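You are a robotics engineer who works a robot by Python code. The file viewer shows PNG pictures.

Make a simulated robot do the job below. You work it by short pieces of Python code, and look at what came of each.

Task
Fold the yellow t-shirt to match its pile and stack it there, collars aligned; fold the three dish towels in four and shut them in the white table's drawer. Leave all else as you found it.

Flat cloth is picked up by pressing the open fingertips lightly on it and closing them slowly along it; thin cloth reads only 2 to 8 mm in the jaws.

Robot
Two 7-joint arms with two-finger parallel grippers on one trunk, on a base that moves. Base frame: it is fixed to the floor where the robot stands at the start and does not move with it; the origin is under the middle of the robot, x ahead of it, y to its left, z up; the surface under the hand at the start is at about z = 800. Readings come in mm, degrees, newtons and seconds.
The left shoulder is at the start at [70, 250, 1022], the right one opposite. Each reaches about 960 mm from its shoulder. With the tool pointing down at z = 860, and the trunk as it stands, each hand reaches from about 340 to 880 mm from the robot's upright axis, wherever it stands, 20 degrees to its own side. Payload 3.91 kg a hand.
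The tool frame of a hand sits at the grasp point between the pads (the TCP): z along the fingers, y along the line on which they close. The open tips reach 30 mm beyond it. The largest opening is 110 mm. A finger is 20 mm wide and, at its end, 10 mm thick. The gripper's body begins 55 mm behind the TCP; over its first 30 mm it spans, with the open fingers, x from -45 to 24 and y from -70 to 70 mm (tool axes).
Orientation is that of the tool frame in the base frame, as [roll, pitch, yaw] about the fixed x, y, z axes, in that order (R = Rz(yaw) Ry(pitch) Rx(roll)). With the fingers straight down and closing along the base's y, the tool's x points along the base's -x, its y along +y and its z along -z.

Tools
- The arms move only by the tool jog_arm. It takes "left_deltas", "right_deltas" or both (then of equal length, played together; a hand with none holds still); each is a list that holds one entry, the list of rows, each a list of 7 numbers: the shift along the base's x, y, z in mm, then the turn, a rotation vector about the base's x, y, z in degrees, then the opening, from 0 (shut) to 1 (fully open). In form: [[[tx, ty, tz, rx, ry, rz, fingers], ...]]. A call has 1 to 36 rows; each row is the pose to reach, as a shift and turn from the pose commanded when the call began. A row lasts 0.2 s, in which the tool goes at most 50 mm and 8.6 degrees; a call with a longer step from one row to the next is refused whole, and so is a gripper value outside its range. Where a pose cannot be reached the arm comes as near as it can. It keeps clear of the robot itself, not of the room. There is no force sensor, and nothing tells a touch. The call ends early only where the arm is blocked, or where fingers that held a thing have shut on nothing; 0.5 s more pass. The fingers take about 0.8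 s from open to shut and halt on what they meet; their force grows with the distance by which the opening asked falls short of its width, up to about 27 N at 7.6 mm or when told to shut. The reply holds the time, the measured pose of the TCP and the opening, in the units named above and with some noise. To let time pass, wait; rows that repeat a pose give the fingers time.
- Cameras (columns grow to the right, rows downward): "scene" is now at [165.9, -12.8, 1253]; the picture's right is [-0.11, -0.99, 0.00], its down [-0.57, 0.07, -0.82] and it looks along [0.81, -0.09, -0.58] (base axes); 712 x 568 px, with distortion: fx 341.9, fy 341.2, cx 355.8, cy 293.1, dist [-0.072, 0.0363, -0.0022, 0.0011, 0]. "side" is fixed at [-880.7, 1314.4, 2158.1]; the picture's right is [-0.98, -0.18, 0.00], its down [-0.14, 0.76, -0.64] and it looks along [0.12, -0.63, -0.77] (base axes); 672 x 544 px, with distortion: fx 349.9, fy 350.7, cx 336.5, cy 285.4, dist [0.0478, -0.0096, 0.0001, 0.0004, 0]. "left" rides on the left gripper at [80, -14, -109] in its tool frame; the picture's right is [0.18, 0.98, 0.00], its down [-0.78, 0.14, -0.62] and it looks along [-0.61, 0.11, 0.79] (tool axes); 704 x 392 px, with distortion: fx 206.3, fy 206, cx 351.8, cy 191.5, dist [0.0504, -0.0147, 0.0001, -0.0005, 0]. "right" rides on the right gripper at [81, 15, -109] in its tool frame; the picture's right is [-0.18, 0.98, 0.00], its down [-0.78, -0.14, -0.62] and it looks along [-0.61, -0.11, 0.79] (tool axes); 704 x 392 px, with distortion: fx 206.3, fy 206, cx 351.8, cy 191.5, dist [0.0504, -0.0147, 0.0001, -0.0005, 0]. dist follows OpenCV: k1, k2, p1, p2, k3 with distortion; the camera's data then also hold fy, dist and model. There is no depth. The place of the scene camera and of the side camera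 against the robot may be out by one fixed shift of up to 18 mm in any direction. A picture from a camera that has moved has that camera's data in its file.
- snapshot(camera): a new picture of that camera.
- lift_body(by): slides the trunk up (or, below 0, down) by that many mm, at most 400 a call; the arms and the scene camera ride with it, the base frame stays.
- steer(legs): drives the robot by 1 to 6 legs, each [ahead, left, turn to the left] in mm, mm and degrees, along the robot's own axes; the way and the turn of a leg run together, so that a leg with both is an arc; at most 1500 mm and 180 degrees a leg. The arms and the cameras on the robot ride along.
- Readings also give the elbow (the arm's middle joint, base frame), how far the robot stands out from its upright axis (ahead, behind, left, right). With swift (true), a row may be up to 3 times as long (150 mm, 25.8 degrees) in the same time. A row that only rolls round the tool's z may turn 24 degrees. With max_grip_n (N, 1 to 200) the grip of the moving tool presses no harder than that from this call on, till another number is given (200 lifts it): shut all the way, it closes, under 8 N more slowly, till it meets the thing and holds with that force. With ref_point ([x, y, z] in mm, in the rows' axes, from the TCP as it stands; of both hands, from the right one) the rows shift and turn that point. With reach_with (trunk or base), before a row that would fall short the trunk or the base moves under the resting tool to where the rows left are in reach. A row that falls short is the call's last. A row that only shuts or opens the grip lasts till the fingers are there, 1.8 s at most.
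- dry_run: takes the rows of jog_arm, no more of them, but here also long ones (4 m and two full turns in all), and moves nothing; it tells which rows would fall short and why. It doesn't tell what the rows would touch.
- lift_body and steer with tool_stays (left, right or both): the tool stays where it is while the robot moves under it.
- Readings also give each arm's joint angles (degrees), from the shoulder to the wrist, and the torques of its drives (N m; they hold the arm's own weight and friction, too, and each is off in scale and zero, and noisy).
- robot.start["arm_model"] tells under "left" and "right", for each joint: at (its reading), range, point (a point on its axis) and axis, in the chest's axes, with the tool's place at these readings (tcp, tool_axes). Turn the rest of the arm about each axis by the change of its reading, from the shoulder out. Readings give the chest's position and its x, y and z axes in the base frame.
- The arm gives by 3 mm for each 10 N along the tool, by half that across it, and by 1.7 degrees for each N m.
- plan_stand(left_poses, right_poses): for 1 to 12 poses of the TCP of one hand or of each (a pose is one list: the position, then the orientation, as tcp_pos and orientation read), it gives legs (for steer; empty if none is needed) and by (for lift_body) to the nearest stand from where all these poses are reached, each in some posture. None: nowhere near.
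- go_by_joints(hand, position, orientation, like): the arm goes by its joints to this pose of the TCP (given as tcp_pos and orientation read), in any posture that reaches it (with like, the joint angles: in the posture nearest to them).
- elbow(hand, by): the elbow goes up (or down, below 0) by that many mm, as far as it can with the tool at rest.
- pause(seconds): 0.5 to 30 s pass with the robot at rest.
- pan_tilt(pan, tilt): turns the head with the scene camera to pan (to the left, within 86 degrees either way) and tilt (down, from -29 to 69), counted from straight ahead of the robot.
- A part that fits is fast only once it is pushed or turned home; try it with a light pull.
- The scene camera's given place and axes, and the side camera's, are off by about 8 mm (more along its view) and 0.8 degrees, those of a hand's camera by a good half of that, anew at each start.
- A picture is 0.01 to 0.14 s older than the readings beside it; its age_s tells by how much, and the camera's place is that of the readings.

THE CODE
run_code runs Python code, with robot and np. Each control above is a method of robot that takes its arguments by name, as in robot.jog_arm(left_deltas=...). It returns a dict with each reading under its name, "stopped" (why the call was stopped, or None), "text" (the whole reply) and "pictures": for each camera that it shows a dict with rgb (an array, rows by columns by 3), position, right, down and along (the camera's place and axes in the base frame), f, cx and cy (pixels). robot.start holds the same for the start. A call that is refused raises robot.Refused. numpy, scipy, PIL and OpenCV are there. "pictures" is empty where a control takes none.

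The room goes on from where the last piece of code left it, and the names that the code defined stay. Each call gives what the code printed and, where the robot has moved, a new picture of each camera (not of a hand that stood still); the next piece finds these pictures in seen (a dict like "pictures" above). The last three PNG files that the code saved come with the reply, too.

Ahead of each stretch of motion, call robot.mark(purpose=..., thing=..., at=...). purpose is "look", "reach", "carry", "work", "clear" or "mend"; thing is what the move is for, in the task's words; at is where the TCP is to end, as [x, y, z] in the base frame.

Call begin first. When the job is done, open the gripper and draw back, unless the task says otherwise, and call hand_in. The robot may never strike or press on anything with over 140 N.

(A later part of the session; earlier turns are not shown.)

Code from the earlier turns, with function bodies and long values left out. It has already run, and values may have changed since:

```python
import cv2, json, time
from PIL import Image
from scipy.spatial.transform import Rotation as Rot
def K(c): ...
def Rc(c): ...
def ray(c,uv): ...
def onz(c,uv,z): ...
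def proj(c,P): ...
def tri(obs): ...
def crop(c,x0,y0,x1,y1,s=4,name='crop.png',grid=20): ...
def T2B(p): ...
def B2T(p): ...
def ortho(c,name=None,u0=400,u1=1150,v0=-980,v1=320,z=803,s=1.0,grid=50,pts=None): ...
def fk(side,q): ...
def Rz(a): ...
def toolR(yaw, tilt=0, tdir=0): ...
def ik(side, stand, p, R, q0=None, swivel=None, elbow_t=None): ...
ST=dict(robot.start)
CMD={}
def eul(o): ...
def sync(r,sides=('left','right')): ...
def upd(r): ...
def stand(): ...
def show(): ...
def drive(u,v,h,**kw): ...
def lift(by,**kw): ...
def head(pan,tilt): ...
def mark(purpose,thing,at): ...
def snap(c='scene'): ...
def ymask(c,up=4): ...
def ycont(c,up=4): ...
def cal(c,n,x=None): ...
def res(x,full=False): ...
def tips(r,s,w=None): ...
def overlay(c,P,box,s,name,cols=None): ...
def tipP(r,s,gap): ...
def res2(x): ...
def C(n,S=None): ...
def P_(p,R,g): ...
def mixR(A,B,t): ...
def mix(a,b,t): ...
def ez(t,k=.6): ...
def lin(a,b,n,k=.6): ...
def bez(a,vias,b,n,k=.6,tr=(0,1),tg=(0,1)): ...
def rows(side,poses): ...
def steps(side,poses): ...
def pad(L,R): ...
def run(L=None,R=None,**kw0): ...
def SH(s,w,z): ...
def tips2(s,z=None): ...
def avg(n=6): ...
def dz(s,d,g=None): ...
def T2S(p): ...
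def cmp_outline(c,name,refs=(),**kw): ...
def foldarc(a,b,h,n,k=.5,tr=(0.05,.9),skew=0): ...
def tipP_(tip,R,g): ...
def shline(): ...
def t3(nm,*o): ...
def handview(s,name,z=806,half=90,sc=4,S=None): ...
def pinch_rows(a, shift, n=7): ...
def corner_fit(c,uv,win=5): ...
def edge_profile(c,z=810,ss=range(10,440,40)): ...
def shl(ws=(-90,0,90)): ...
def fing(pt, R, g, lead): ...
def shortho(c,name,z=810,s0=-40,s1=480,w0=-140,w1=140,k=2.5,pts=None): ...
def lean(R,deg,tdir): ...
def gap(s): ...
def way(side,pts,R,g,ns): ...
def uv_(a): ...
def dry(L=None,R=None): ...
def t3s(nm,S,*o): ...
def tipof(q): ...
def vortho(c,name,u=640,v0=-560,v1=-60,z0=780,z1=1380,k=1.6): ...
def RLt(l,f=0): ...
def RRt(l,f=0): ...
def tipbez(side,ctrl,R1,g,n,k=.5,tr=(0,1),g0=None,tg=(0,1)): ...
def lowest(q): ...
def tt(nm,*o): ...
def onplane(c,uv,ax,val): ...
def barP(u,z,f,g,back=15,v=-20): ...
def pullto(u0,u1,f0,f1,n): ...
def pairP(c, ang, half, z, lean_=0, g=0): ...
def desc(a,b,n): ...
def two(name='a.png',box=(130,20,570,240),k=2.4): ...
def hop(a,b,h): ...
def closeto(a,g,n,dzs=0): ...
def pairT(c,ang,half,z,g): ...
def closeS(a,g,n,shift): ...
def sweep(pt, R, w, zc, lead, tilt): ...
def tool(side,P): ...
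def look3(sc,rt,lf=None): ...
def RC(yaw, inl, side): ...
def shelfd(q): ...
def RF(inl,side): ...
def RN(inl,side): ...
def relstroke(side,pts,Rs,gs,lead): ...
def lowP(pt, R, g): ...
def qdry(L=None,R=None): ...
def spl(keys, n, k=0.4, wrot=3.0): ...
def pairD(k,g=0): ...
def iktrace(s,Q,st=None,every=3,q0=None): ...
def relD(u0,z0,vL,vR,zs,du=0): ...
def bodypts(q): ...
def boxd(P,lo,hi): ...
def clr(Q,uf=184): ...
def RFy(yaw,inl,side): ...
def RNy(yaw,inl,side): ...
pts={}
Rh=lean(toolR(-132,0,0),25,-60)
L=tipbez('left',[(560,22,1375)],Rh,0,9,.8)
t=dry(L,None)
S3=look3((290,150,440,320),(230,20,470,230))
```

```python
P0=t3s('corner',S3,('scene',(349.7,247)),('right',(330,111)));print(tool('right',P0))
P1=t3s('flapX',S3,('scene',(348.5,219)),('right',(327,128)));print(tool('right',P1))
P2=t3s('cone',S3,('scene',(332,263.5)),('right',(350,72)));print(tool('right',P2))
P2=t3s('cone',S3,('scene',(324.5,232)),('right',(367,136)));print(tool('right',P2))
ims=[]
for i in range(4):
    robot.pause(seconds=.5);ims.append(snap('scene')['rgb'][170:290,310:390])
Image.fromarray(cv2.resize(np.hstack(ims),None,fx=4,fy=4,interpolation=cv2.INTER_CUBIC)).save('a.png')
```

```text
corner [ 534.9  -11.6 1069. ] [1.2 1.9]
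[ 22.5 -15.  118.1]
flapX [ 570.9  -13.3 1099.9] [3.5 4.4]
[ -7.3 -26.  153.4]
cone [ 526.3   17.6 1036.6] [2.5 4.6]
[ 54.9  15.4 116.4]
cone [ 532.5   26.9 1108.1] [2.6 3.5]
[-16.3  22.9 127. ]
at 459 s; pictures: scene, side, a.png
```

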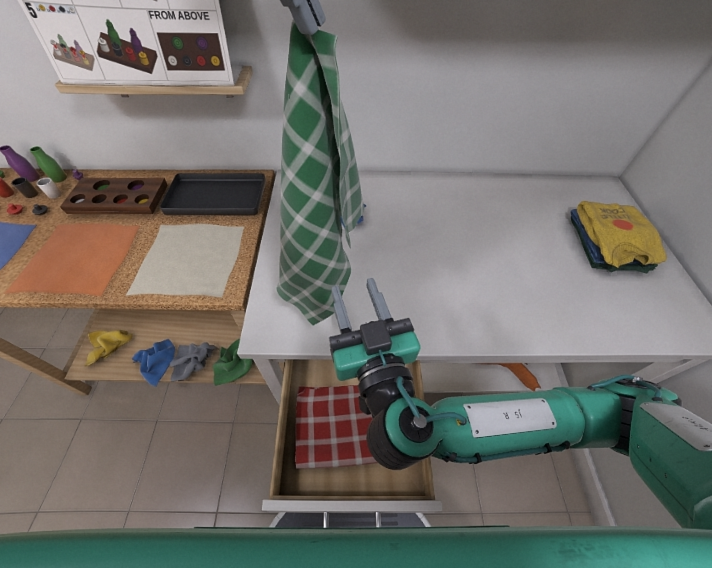

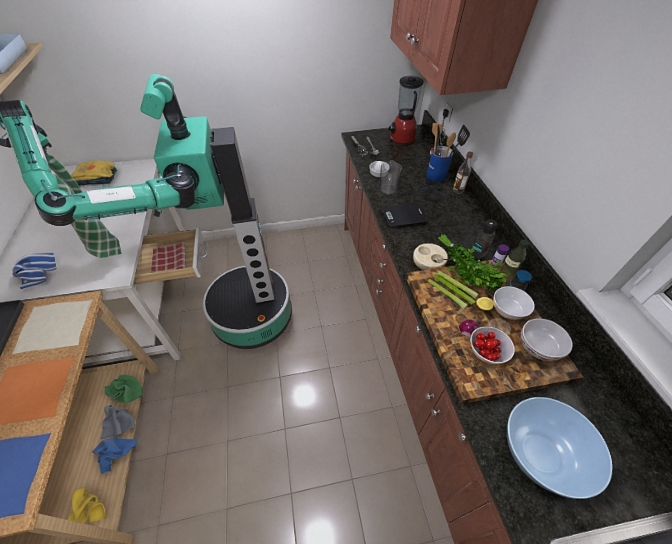

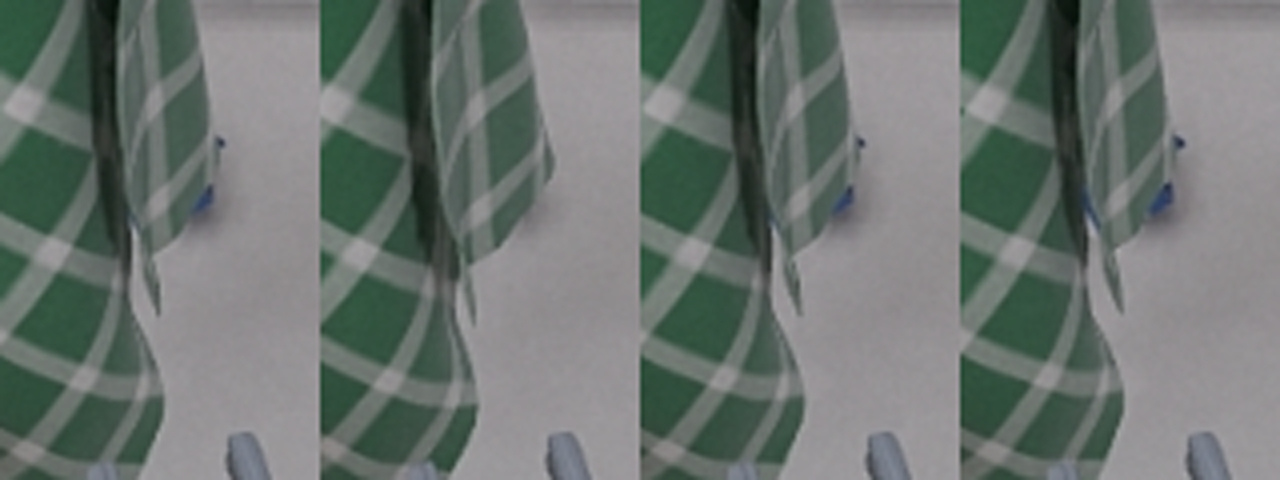

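```python
Rg=toolR(6,95,6)
R=tipbez('right',[(490,-21,1089),(530,-20,1090),(563,-17,1091)],Rg,.34,9,.7,tr=(0,.6),tg=(0,.5))
t=dry(None,R)
if 'every row' in t:
    mark('reach','green dish towel',R[-1]['p']);run(None,R);show()
    S3=look3((300,170,420,300),(270,90,430,230))
```

```text
right rows 9 maxstep [17.7  2. ]
every row is in reach
t 461.7 stopped None stand [ -17.4  -14.5   -0.3 1295.8] out [610.0, 290.0, 510.0, 460.0]
  left tcp [ 552.7   34.4 1402.9] cmd [ 553.7   33.  1402.2] w 2.0 elb [ 403.  409. 1397.] q [105.  29. -67.  96. 102. -94. -59.] tq [22.5 -0.8 11.8 -2.5 -0.3  0.3  0.1]
  right tcp [ 533.5  -19.8 1089. ] cmd [ 533.3  -20.1 1088.4] w 36.7 elb [ 305. -403. 1013.] q [ 41.  23. -78. 119. -47. -80.  79.] tq [14.  -2.3  8.3  9.8 -1.1 -0.  -0.2]
at 464 s; pictures: scene, right, side, a.png, b.png
```

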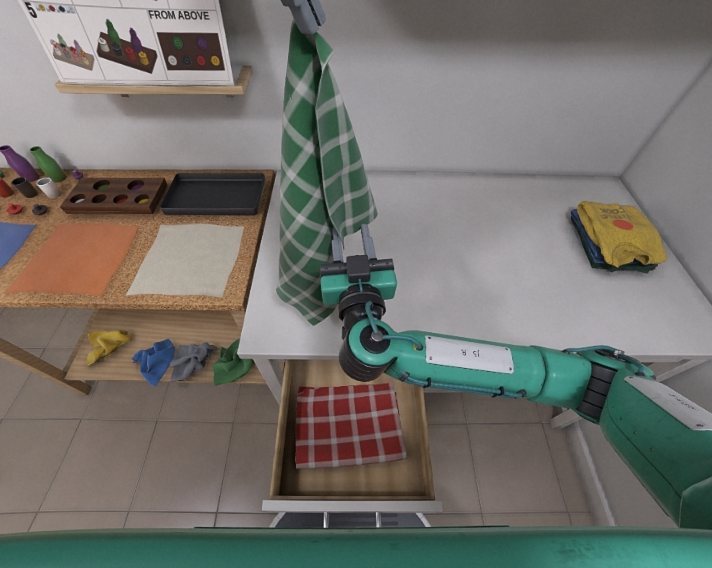

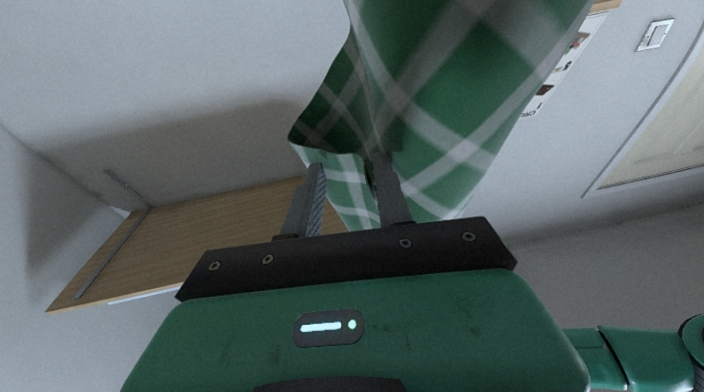

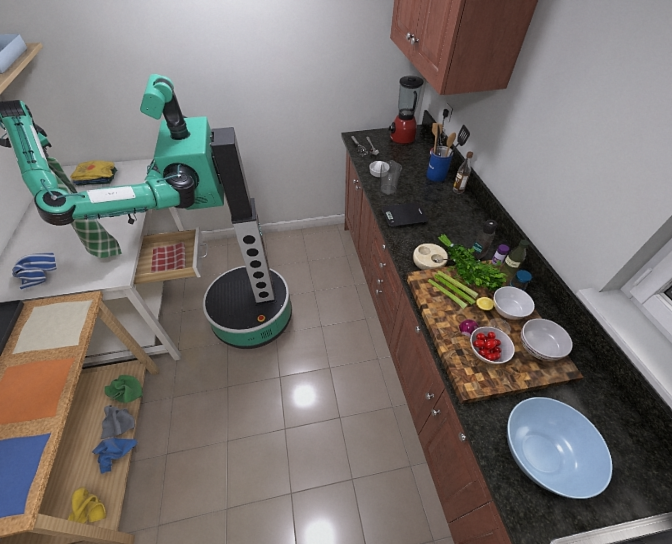

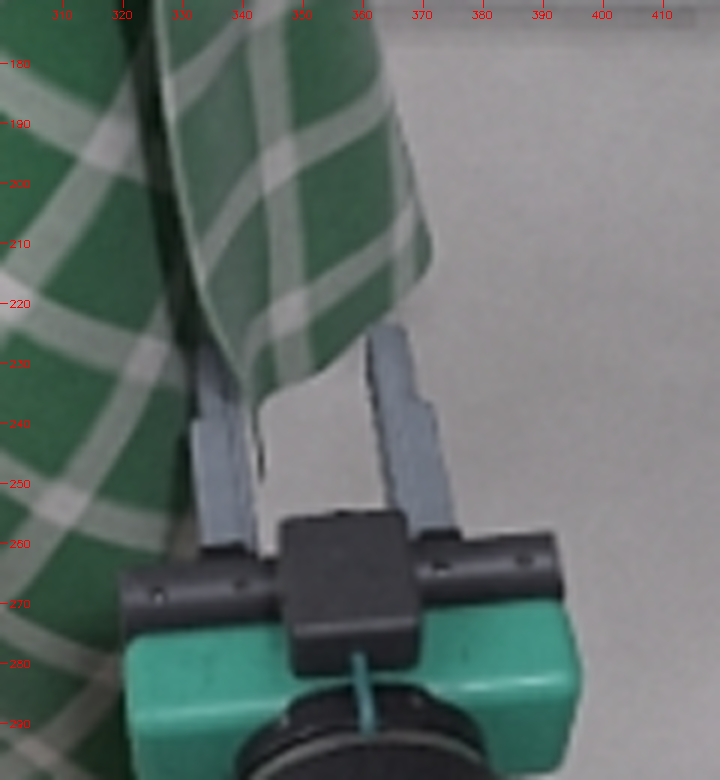

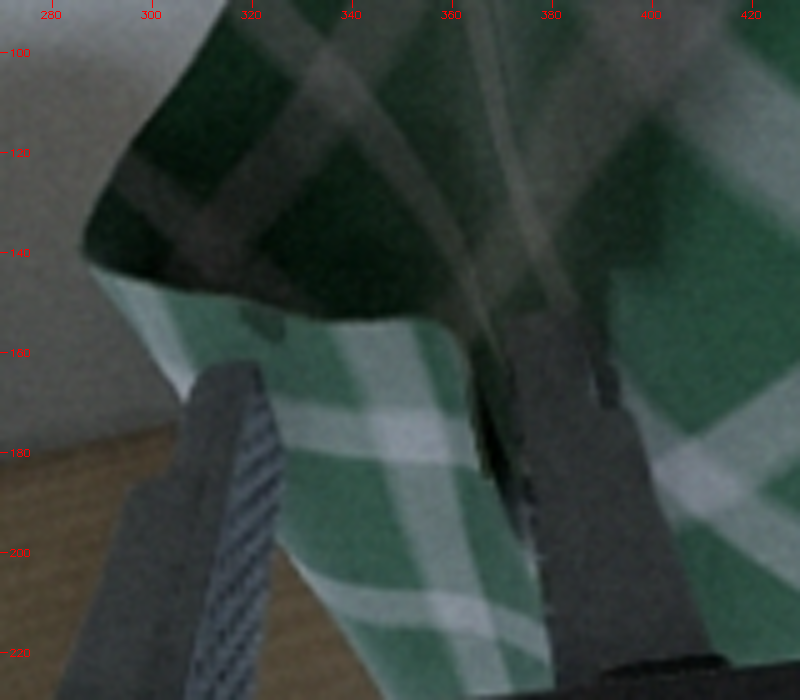

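```python
P0=t3s('corner',S3,('scene',(343.3,250)),('right',(367,185)));print(tool('right',P0))
P1=t3s('flapX',S3,('scene',(348,221)),('right',(351,176.5)));print(tool('right',P1))
P1=t3s('edge s1',S3,('scene',(339.5,233)),('right',(372,197)));print(tool('right',P1))
P1=t3s('bot',S3,('scene',(349,234)),('right',(345,153.5)));print(tool('right',P1))
cs=C('scene',S3);print(proj(cs,T2B(tips2('right'))).round(1))
```

```text
corner [ 521.5   -2.4 1076.2] [2.2 6.1]
[ 11.9  18.6 -11. ]
flapX [ 564.6  -11.1 1100.6] [2.7 5.4]
[-9.   5.3 32.8]
edge s1 [ 535.9    2.1 1101.6] [3.2 7. ]
[-12.2  21.5   5.8]
bot [ 560.   -12.1 1074.6] [2.3 5.2]
[16.6  4.8 25.9]
[[364.9 220.9]
 [364.4 228.8]
 [370.8 220.4]
 [370.1 228.3]
 [343.1 222.5]
 [343.2 230.4]
 [337.2 222.9]
 [337.5 230.8]]
at 464 s; pictures: none, as the robot has not moved
```

```python
a=CMD['right'];y=a['R'][:,1]
b=P_(a['p']+y*12-7*a['R'][:,2],a['R'],0)
R=lin(a,b,5,0)+[b]
mark('reach','green dish towel',b['p']);run(None,R);show()
S3=look3((300,170,420,300),(270,90,430,230))
```

```text
t 465.6 stopped None stand [ -17.4  -14.5   -0.3 1295.8] out [610.0, 290.0, 510.0, 440.0]
  left tcp [ 552.8   34.5 1402.8] cmd [ 553.7   33.  1402.2] w 2.0 elb [ 403.  409. 1397.] q [105.  29. -67.  96. 102. -94. -59.] tq [22.8 -1.3 11.9 -2.6 -0.3  0.2  0.1]
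  right tcp [ 525.4   -8.4 1088. ] cmd [ 525.1   -8.9 1087.8] w 2.0 elb [ 304. -392. 1007.] q [ 40.  21. -79. 119. -49. -81.  78.] tq [14.  -3.   7.8  9.4 -1.2 -0.2 -0.1]
at 467 s; pictures: scene, right, side, a.png, b.png
```

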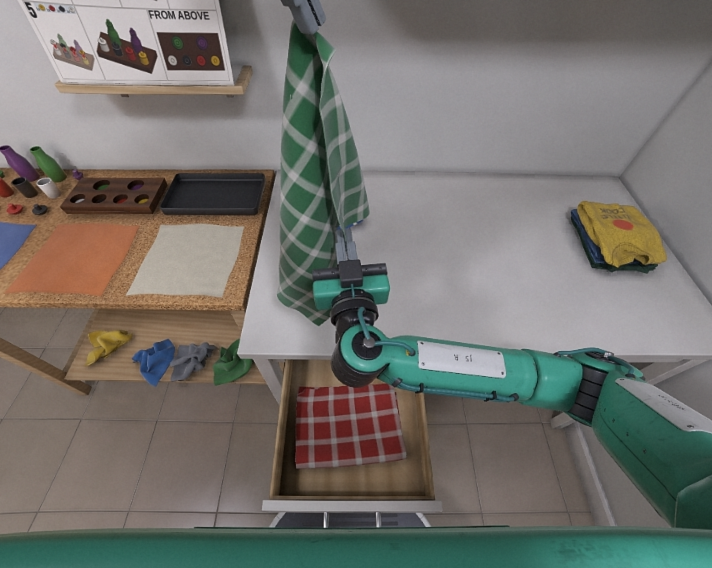

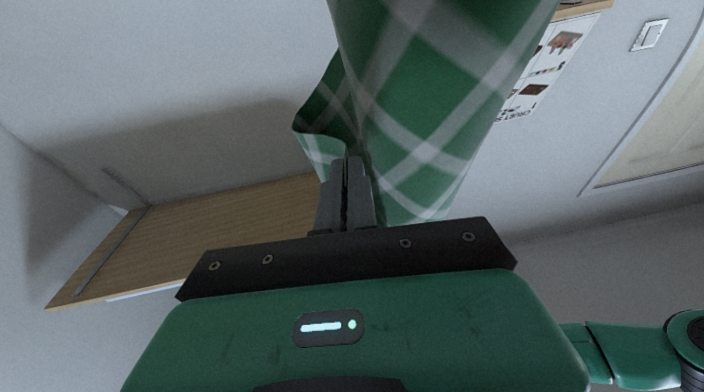

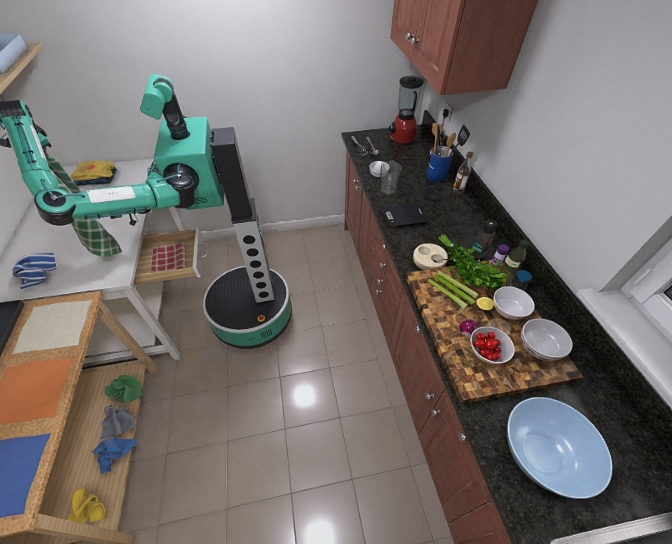

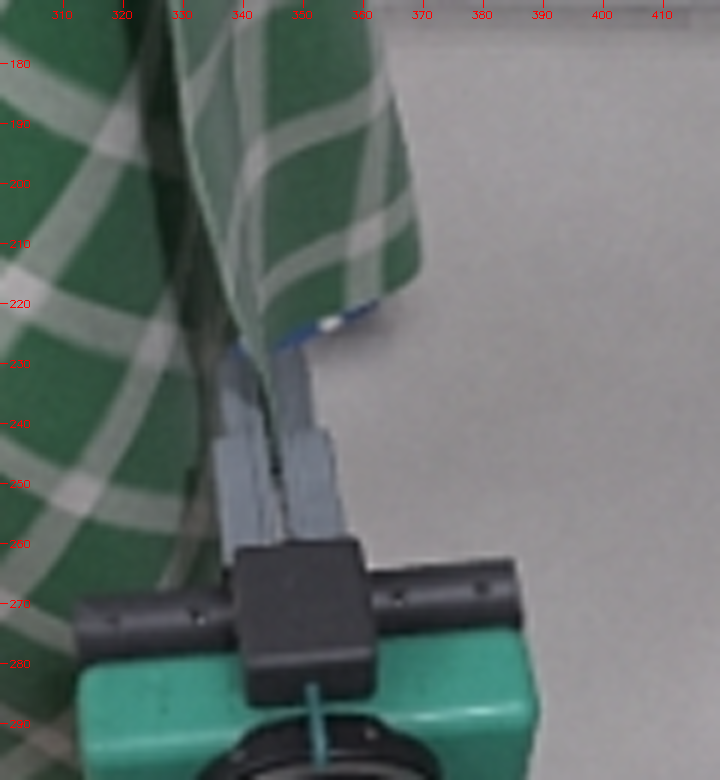

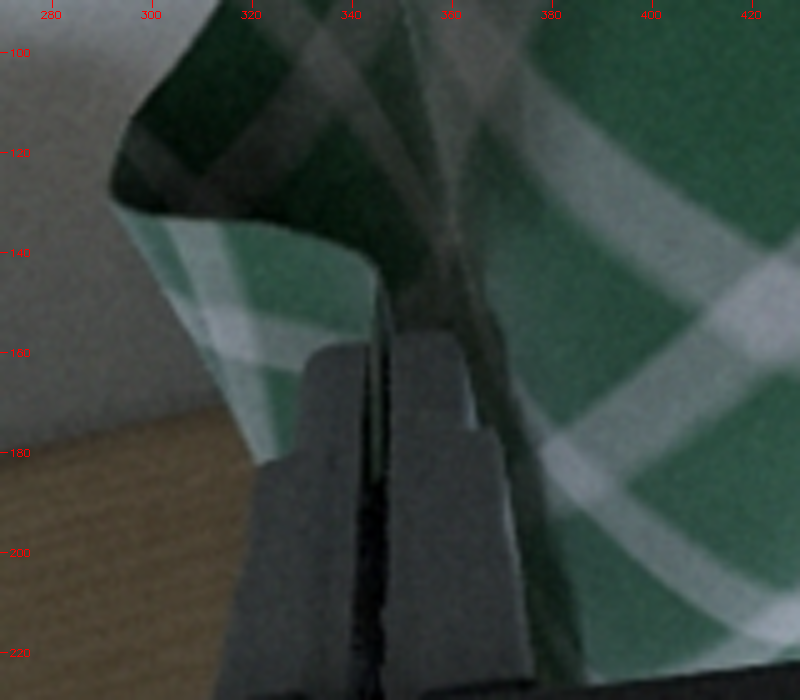

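```python
def LF(out,side,yaw=-90): return lean(lean(toolR(yaw,0,0),out,0),side,-90)
stG=(-17,-125,0,1296)
seqL=[((712,-335,1300),15,52),((712,-200,1160),15,48),((712,-63,1000),15,35),((712,-180,940),18,20),((712,-287,815),20,5)]
q=np.array(ST['left_joint angles'])
for p,o,s in seqL:
    P=tipP_(p,LF(o,s),0);q,e,el=ik('left',stG,P['p'],P['R'],q);print('L',p,q.round(0),round(e,1),el.round(0),round(shelfd(P)))
seqR=[((430,-335,1305),0,-20),((430,-200,1160),0,-15),((430,-63,1000),0,-10),((430,-180,940),0,-15),((430,-290,815),4,-20)]
q=np.array([120,40,-100,110,110,-90,70.])
for p,o,s in seqR:
    P=tipP_(p,RN(o,s),0);q,e,el=ik('right',stG,P['p'],P['R'],q);print('R',p,q.round(0),round(e,1),el.round(0))
# spread at the present stand
def spread(L0,R0,Lt,Rt,RL1,RR1,n,dmax,bulge=(0,0,0)):
    pl,pr=tipof(L0),tipof(R0);d0=pr-pl;d1=np.array(Rt,float)-np.array(Lt,float)
    rv=Rot.align_vectors([d1/np.linalg.norm(d1)],[d0/np.linalg.norm(d0)])[0].as_rotvec()
    L=[];R=[]
    for i in range(n):
        t=ez((i+1)/n,.6);a=pl+(np.array(Lt)-pl)*t+np.array(bulge)*np.sin(np.pi*t)
        ln=np.linalg.norm(d0)*(1-t)+np.linalg.norm(d1)*t-dmax*np.sin(np.pi*t)
        b=a+Rot.from_rotvec(rv*t).apply(d0/np.linalg.norm(d0))*ln
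        L.append(tipP_(a,mixR(L0['R'],RL1,t),0));R.append(tipP_(b,mixR(R0['R'],RR1,t),0))
    return L,R
L,R=spread(CMD['left'],CMD['right'],(712,-220,1305),(432,-220,1310),LF(15,52),RN(0,-20),22,12,(30,0,0))
print([round(shelfd(q)) for q in L[::2]]);t=dry(L,R)
```

```text
L (712, -335, 1300) [ 91.   2. -68.  62.  92. -57. -25.] 0.0 [ 457.  121. 1309.] 104
L (712, -200, 1160) [ 79.  20. -71.  79.  90. -54. -31.] 0.0 [ 433.  245. 1228.] 224
L (712, -63, 1000) [ 70.  31. -77.  80.  87. -54. -43.] 0.0 [ 390.  317. 1184.] 347
L (712, -180, 940) [ 73.  13. -87.  71.  68. -58. -26.] 0.0 [ 434.  194. 1182.] 388
L (712, -287, 815) [ 66. -17. -95.  30.  61. -56. -32.] 0.0 [ 401.  -11. 1143.] 502
R (430, -335, 1305) [121.  60. -92. 118. 126. -87.  62.] 0.0 [ 241. -712. 1409.]
R (430, -200, 1160) [ 110.   40. -100.  124.  107.  -70.   81.] 0.0 [ 356. -619. 1403.]
R (430, -63, 1000) [  96.   14. -109.  111.   88.  -62.   97.] 0.0 [ 448. -453. 1331.]
R (430, -180, 940) [  91.   33. -116.  120.   79.  -53.   88.] 0.0 [ 402. -577. 1297.]
R (430, -290, 815) [  79.   47. -124.  114.   63.  -36.   78.] 0.0 [ 334. -657. 1234.]
[180, 166, 145, 119, 94, 76, 68, 70, 78, 88, 96]
left rows 22 maxstep [17.6  3.5]
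right rows 22 maxstep [22.2  5.6]
right hand would fall short: row 10, 11, 12, 13 (row 10: joint 4 at its end (1 is at the shoulder); short by 7.0 mm and 2.0 degrees; another posture of the arm reaches the last pose; with reach_with the robot looks for a place from which the rows are in reach)
at 467 s; pictures: scene, side
```

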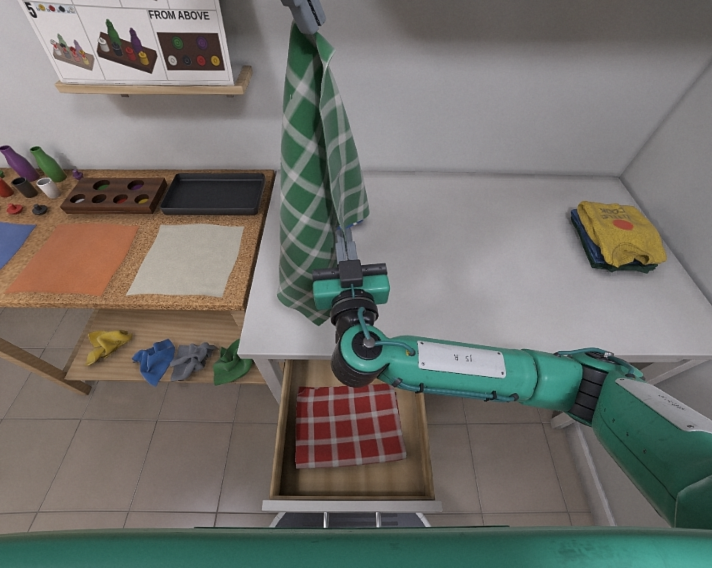

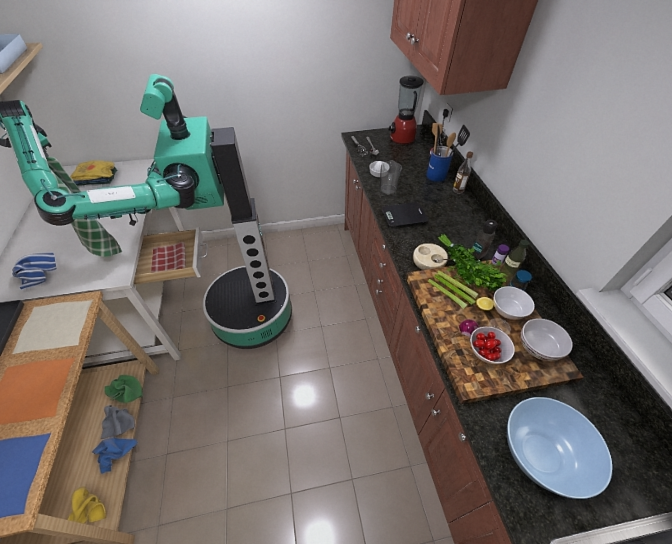

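```python
L,R=spread(CMD['left'],CMD['right'],(712,-196,1305),(432,-196,1310),LF(18,54),RN(0,-15),24,12,(22,60,-10))
L0=CMD['left']
L=[tipP_(tipof(q),mixR(L0['R'],LF(18,54),ez(min(1,(i+1)/15),.5)),0) for i,q in enumerate(L)]
print([round(shelfd(q)) for q in L[::2]]);t=dry(L,R)
if 'every row' in t:
    mark('work','green dish towel',L[-1]['p']);run(L,R);show()
```

```text
[181, 171, 150, 130, 114, 106, 106, 108, 105, 104, 104, 104]
left rows 24 maxstep [17.8  5.1]
right rows 24 maxstep [23.2  5.2]
every row is in reach
t 472.6 stopped None stand [ -17.5  -14.6   -0.3 1296.3] out [750.0, 290.0, 370.0, 620.0]
  left tcp [ 701.7 -172.9 1322. ] cmd [ 702.7 -172.9 1321.8] w 2.0 elb [ 457.  273. 1307.] q [ 90.   9. -69.  72.  90. -54. -20.] tq [27.6 -0.1 12.6  1.2 -0.1  0.6  0.1]
  right tcp [ 431.3 -203.4 1339.8] cmd [ 432.  -203.8 1339. ] w 2.0 elb [ 327. -558. 1343.] q [  98.   49.  -60.  118.  117. -104.   77.] tq [16.5 -3.2  9.8 -3.7  0.3  0.  -0.2]
at 473 s; pictures: scene, right, left, side
```

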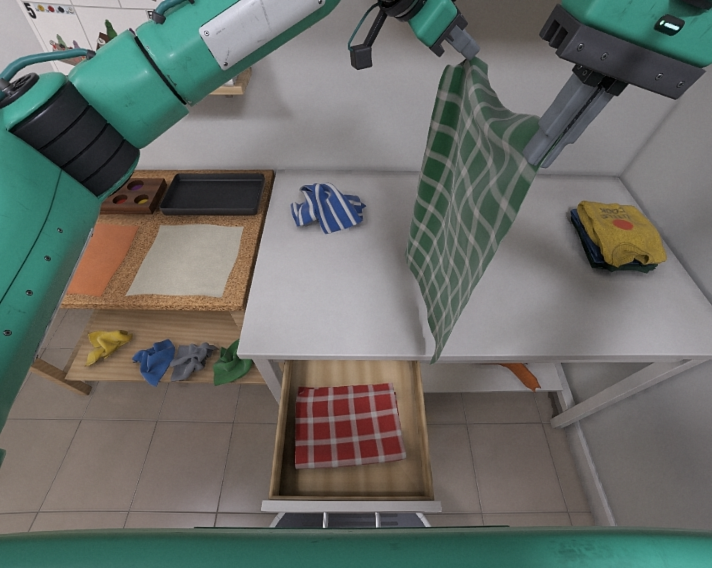

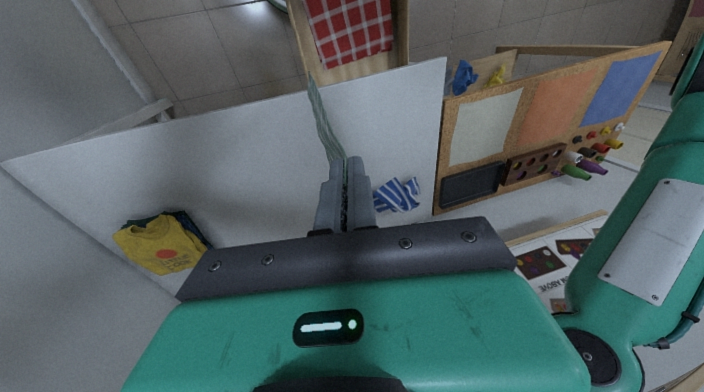

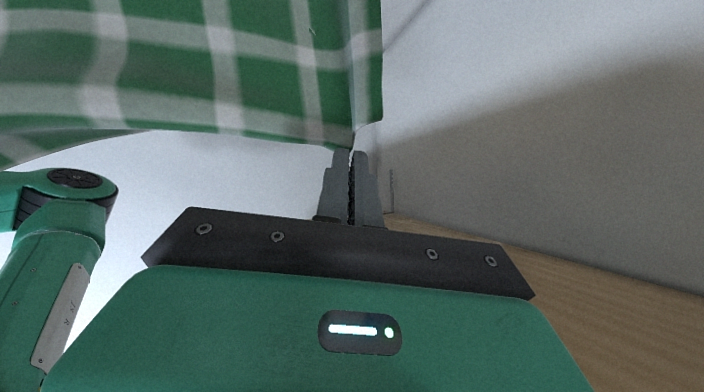

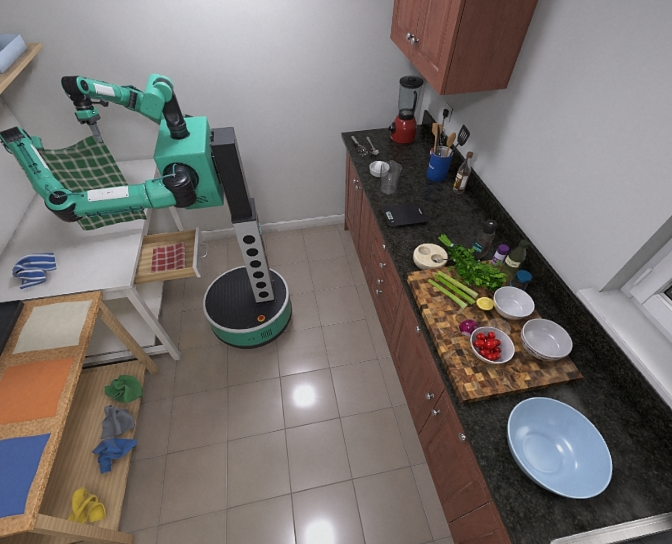

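```python
S3={n:snap(n) for n in('scene','left','right','side')}
crop(S3['scene'],390,20,570,380,3,'a.png',20);crop(S3['side'],20,110,170,245,7,'b.png',10);crop(S3['left'],200,40,440,200,5,'c.png',20)
```

```text
at 475 s; pictures: a.png, b.png, c.png
```

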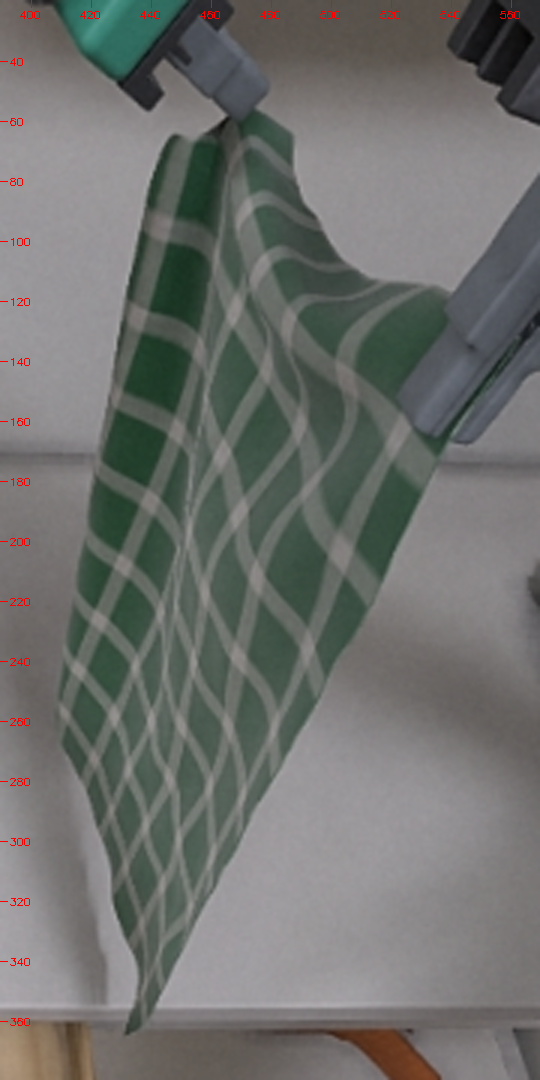

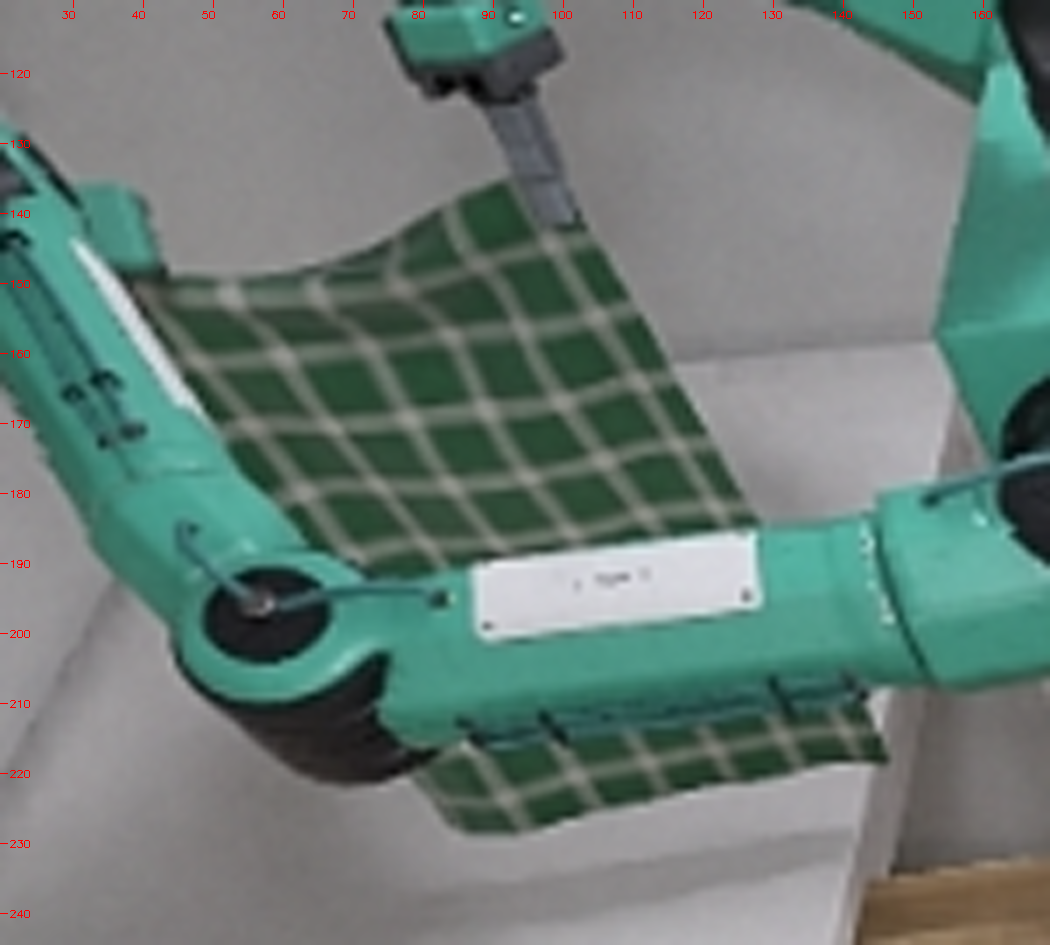

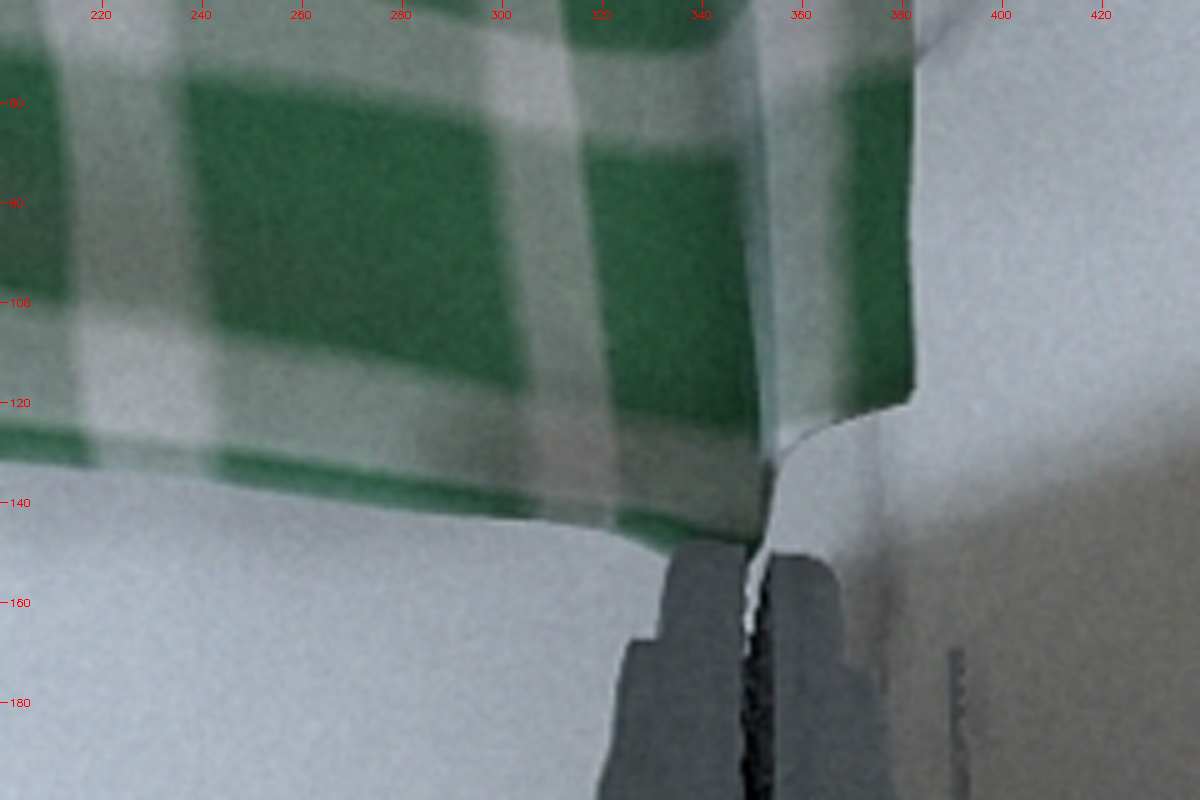

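```python
t3s('near bottom',S3,('scene',(432.5,364)),('side',(146.3,218.5)))
t3s('near bottom',S3,('scene',(432.5,364)),('right',(310,73)))
t3s('far bottom',S3,('scene',(410.5,267)),('side',(85.5,228)))
t3s('far top',S3,('scene',(447.5,64.5)),('left',(382,119)))
for nm,sc,sd in[('s1',(522,164),(98.5,144)),('s2',(505,141),(87,146.5)),('s3',(486,127),(77,151)),('s4',(476,108),(65,151.5)),('s5',(470,88),(52.5,151.5))]: t3s(nm,S3,('scene',sc),('side',sd))
```

```text
near bottom [ 401.8 -172.2  879.4] [0.1 0.1]
near bottom [ 412.8 -179.   853.3] [0. 0.]
far bottom [ 694.8 -163.   855.7] [8.9 5.2]
far top [ 724.3 -163.3 1281.4] [0.6 1.2]
s1 [ 435.6 -184.8 1304.7] [3.3 0.8]
s2 [ 487.4 -184.  1298.2] [2.7 0.7]
s3 [ 535.1 -177.3 1286.1] [1.  0.3]
s4 [ 582.5 -175.9 1287.4] [2.2 0.7]
s5 [ 631.8 -177.8 1290.8] [2.3 0.8]
at 475 s; pictures: none, as the robot has not moved
```

```python
mark('carry','green dish towel',CMD['left']['p']+[0,-136,0])
drive(-17,-150,0);print(tipof(CMD['left']),tipof(CMD['right']))
L=tipbez('left',[(714,-333,1280)],LF(18,54,-125),0,6,.6)
R=tipbez('right',[(432,-333,1277)],RN(0,-15),0,6,.6)
t=dry(L,R)
if 'every row' in t:
    mark('work','green dish towel',L[-1]['p']);run(L,R);show()
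```

```text
[ 712.7 -329.6 1305.3] [ 433.3 -330.4 1310.9]
left rows 6 maxstep [5.4 6.6]
right rows 6 maxstep [7.2 0. ]
every row is in reach
t 480.0 stopped None stand [  -9.8 -149.6   -0.1 1296.3] out [760.0, 290.0, 370.0, 630.0]
  left tcp [ 704.6 -310.5 1296.9] cmd [ 704.7 -309.9 1296.8] w 2.0 elb [ 457.  139. 1290.] q [ 88.   8. -69.  72.  88. -53. -55.] tq [27.5 -0.9 12.7  1.  -0.2  0.7  0. ]
  right tcp [ 432.3 -341.2 1305.7] cmd [ 432.  -340.8 1306. ] w 2.0 elb [ 321. -702. 1324.] q [  94.   51.  -61.  121.  114. -101.   76.] tq [15.8 -2.9  9.5 -2.7  0.4 -0.  -0.2]
at 480 s; pictures: scene, right, left, side
```

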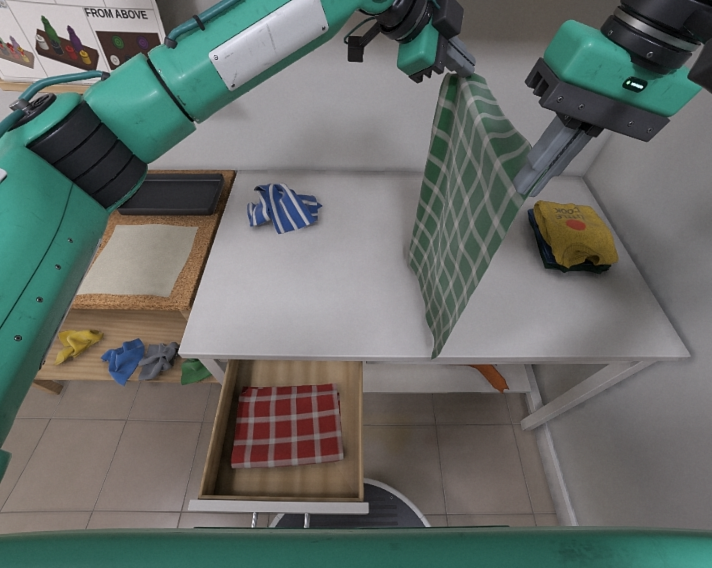

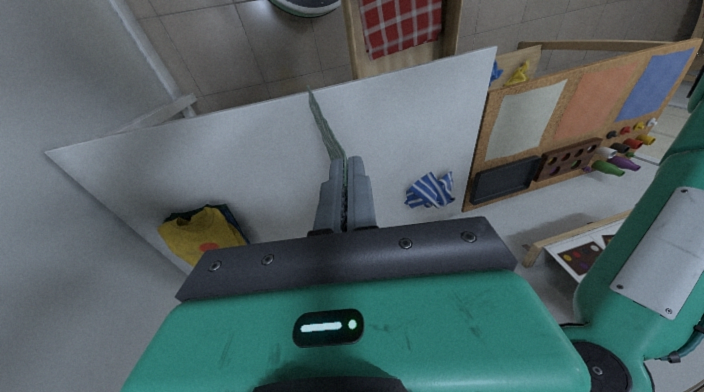

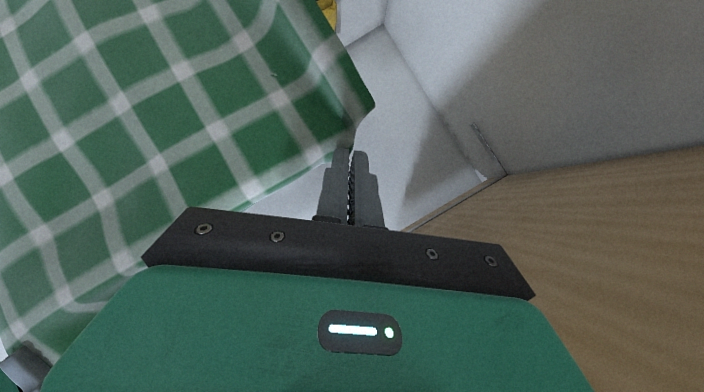

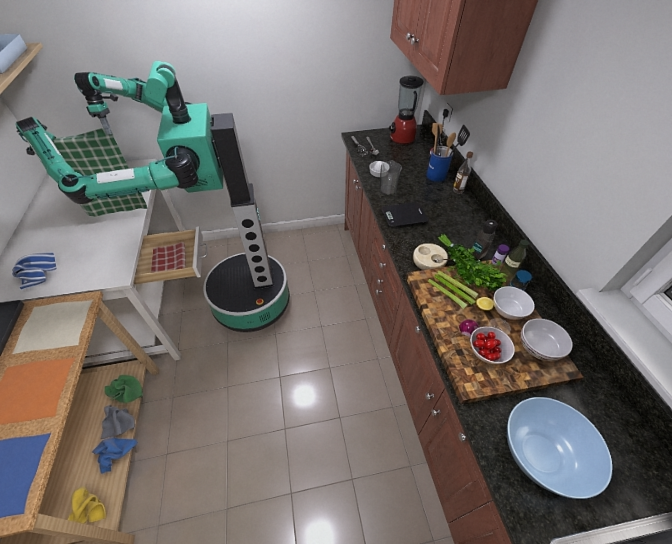

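```python
S3={n:snap(n) for n in('scene','left','right','side')}
crop(S3['scene'],390,40,570,400,3,'a.png',20);crop(S3['side'],30,100,180,235,7,'b.png',10);crop(S3['left'],100,0,500,220,3,'c.png',20)
```

```text
at 482 s; pictures: a.png, b.png, c.png
```

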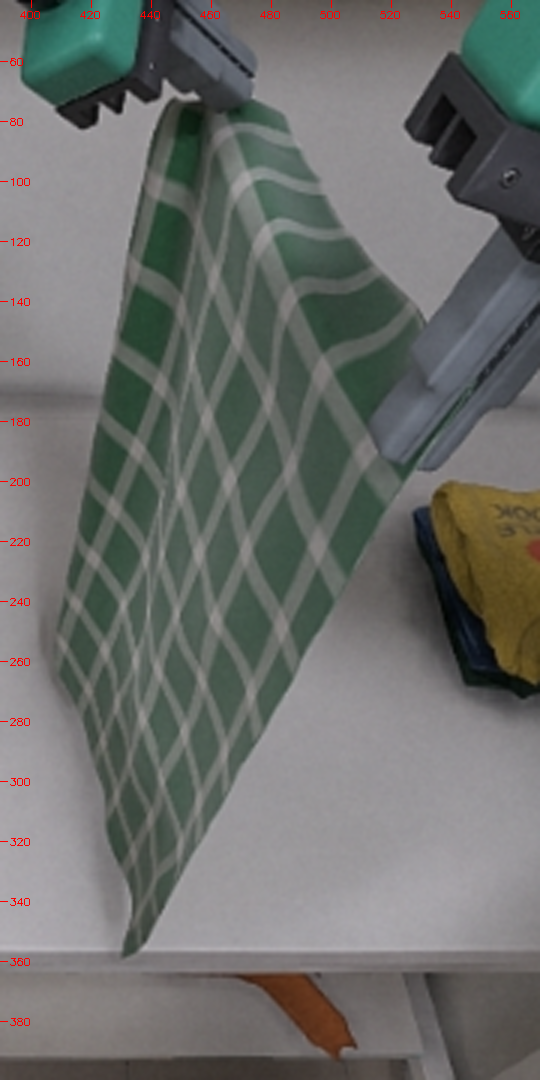

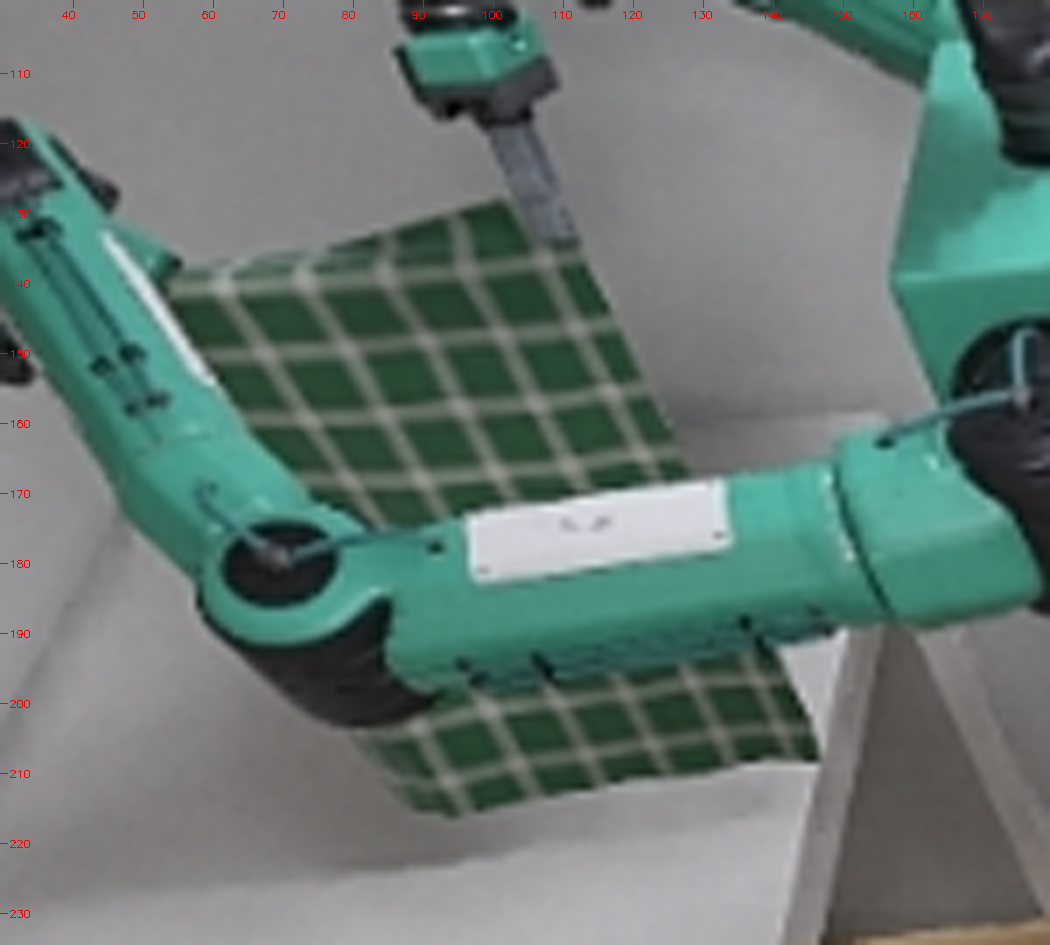

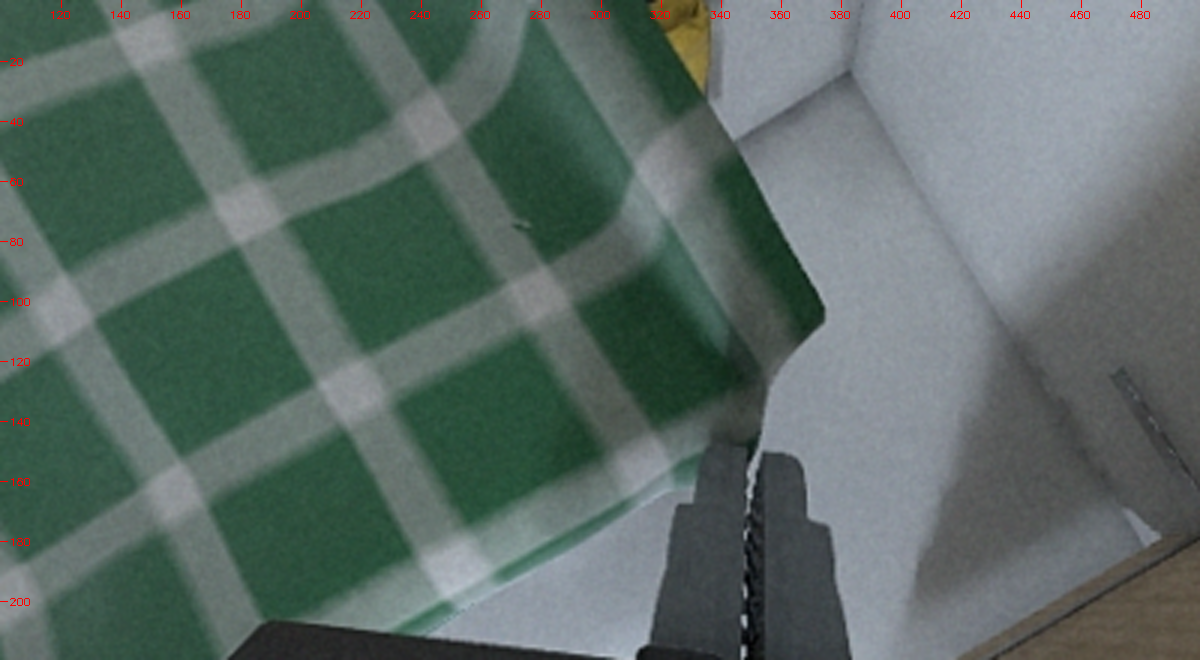

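```python
cs=C('scene',S3);print(B2T(cs['position']),ST['robot x, y, heading'],B2T(ST['chest position']))
print('table edge',[onplane(cs,uv,2,803).round(1) for uv in[(400,356.5),(500,357)]])
t3s('near bottom',S3,('scene',(430.5,358)),('side',(146.5,208.3)))
t3s('near bottom',S3,('scene',(430.5,358)),('right',(309,89)))
t3s('far bottom',S3,('scene',(409,262)),('side',(88.5,214.8)))
t3s('x far',S3,('scene',(415,264)),('side',(93,210)))
t3s('far top',S3,('scene',(446.5,73)),('left',(374.5,105)))
ortho(cs,'a.png',u0=130,u1=520,v0=-260,v1=260,z=765,s=1.8)
```

```text
[ 137.6 -146.5 1501.7] [47.2, -142.3, 22.0] [  -6.4 -153.4 1296.3]
table edge [array([ 454.1, -256.4,  803. ]), array([ 450.4, -481.9,  803. ])]
near bottom [ 431.  -313.   846.4] [0.2 0.1]
near bottom [ 452.1 -327.2  795. ] [0.8 0.7]
far bottom [ 717.8 -297.   844.4] [7.5 4.3]
x far [ 687.1 -305.2  868.9] [6.7 3.6]
far top [ 746.2 -303.6 1262.4] [0.3 0.8]
at 482 s; pictures: a.png
```

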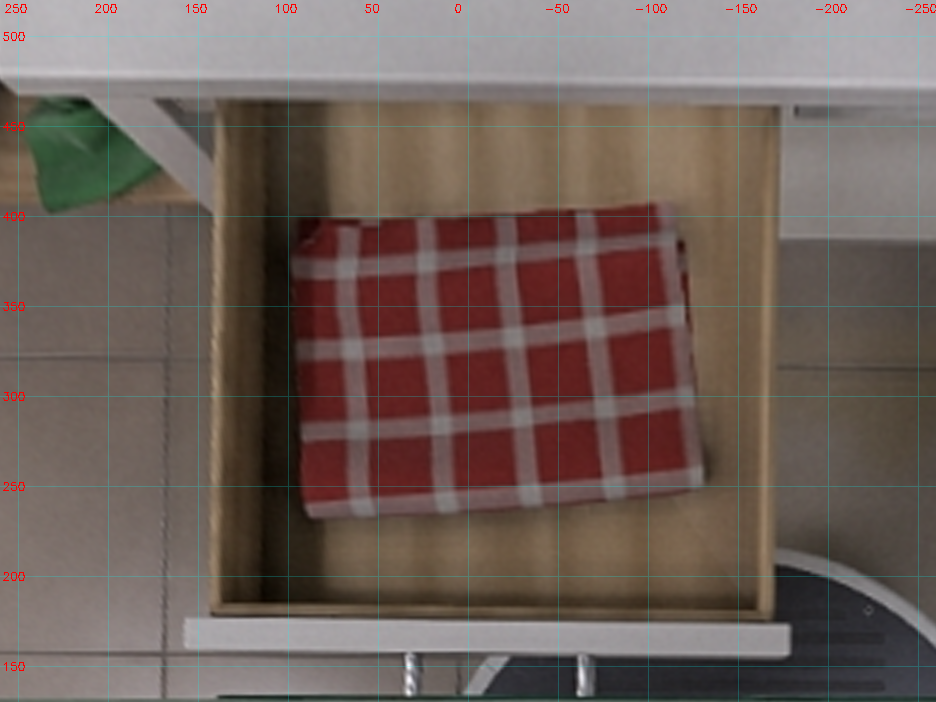

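```python
n=17;L=[];R=[];L0=CMD['left'];R0=CMD['right']
for i in range(n):
    t=ez((i+1)/n,.6);v=-333+(-78+333)*t;z=1278+(1001-1278)*t
    L.append(tipP_((714,v,z+3),mixR(L0['R'],LF(15,40,-120),t),0));R.append(tipP_((432,v,z),mixR(R0['R'],RN(0,-8),t),0))
t=dry(L,R)
if 'every row' in t:
    mark('work','green dish towel',L[-1]['p']);run(L,R);show()
    S3={n:snap(n) for n in('scene','left','right')}
    ortho(C('scene',S3),'a.png',u0=380,u1=850,v0=-450,v1=20,z=805,s=2)
```

```text
left rows 17 maxstep [28.2  1.1]
right rows 17 maxstep [28.9  0.5]
every row is in reach
t 486.1 stopped None stand [  -9.8 -149.6   -0.1 1296.7] out [760.0, 290.0, 540.0, 380.0]
  left tcp [ 705.8  -57.5 1026.6] cmd [ 706.2  -59.4 1026.2] w 2.0 elb [ 377.  309. 1176.] q [ 68.  34. -75.  82.  91. -51. -76.] tq [25.6  1.4 13.   2.4  0.   0.4  0.1]
  right tcp [ 431.8  -83.  1030.9] cmd [ 432.   -82.2 1030.7] w 2.0 elb [ 440. -480. 1203.] q [ 76.  14. -88. 110.  76. -86.  95.] tq [18.7 -3.9 11.4  4.1  0.2 -0.2 -0. ]
at 487 s; pictures: scene, right, left, side, a.png
```

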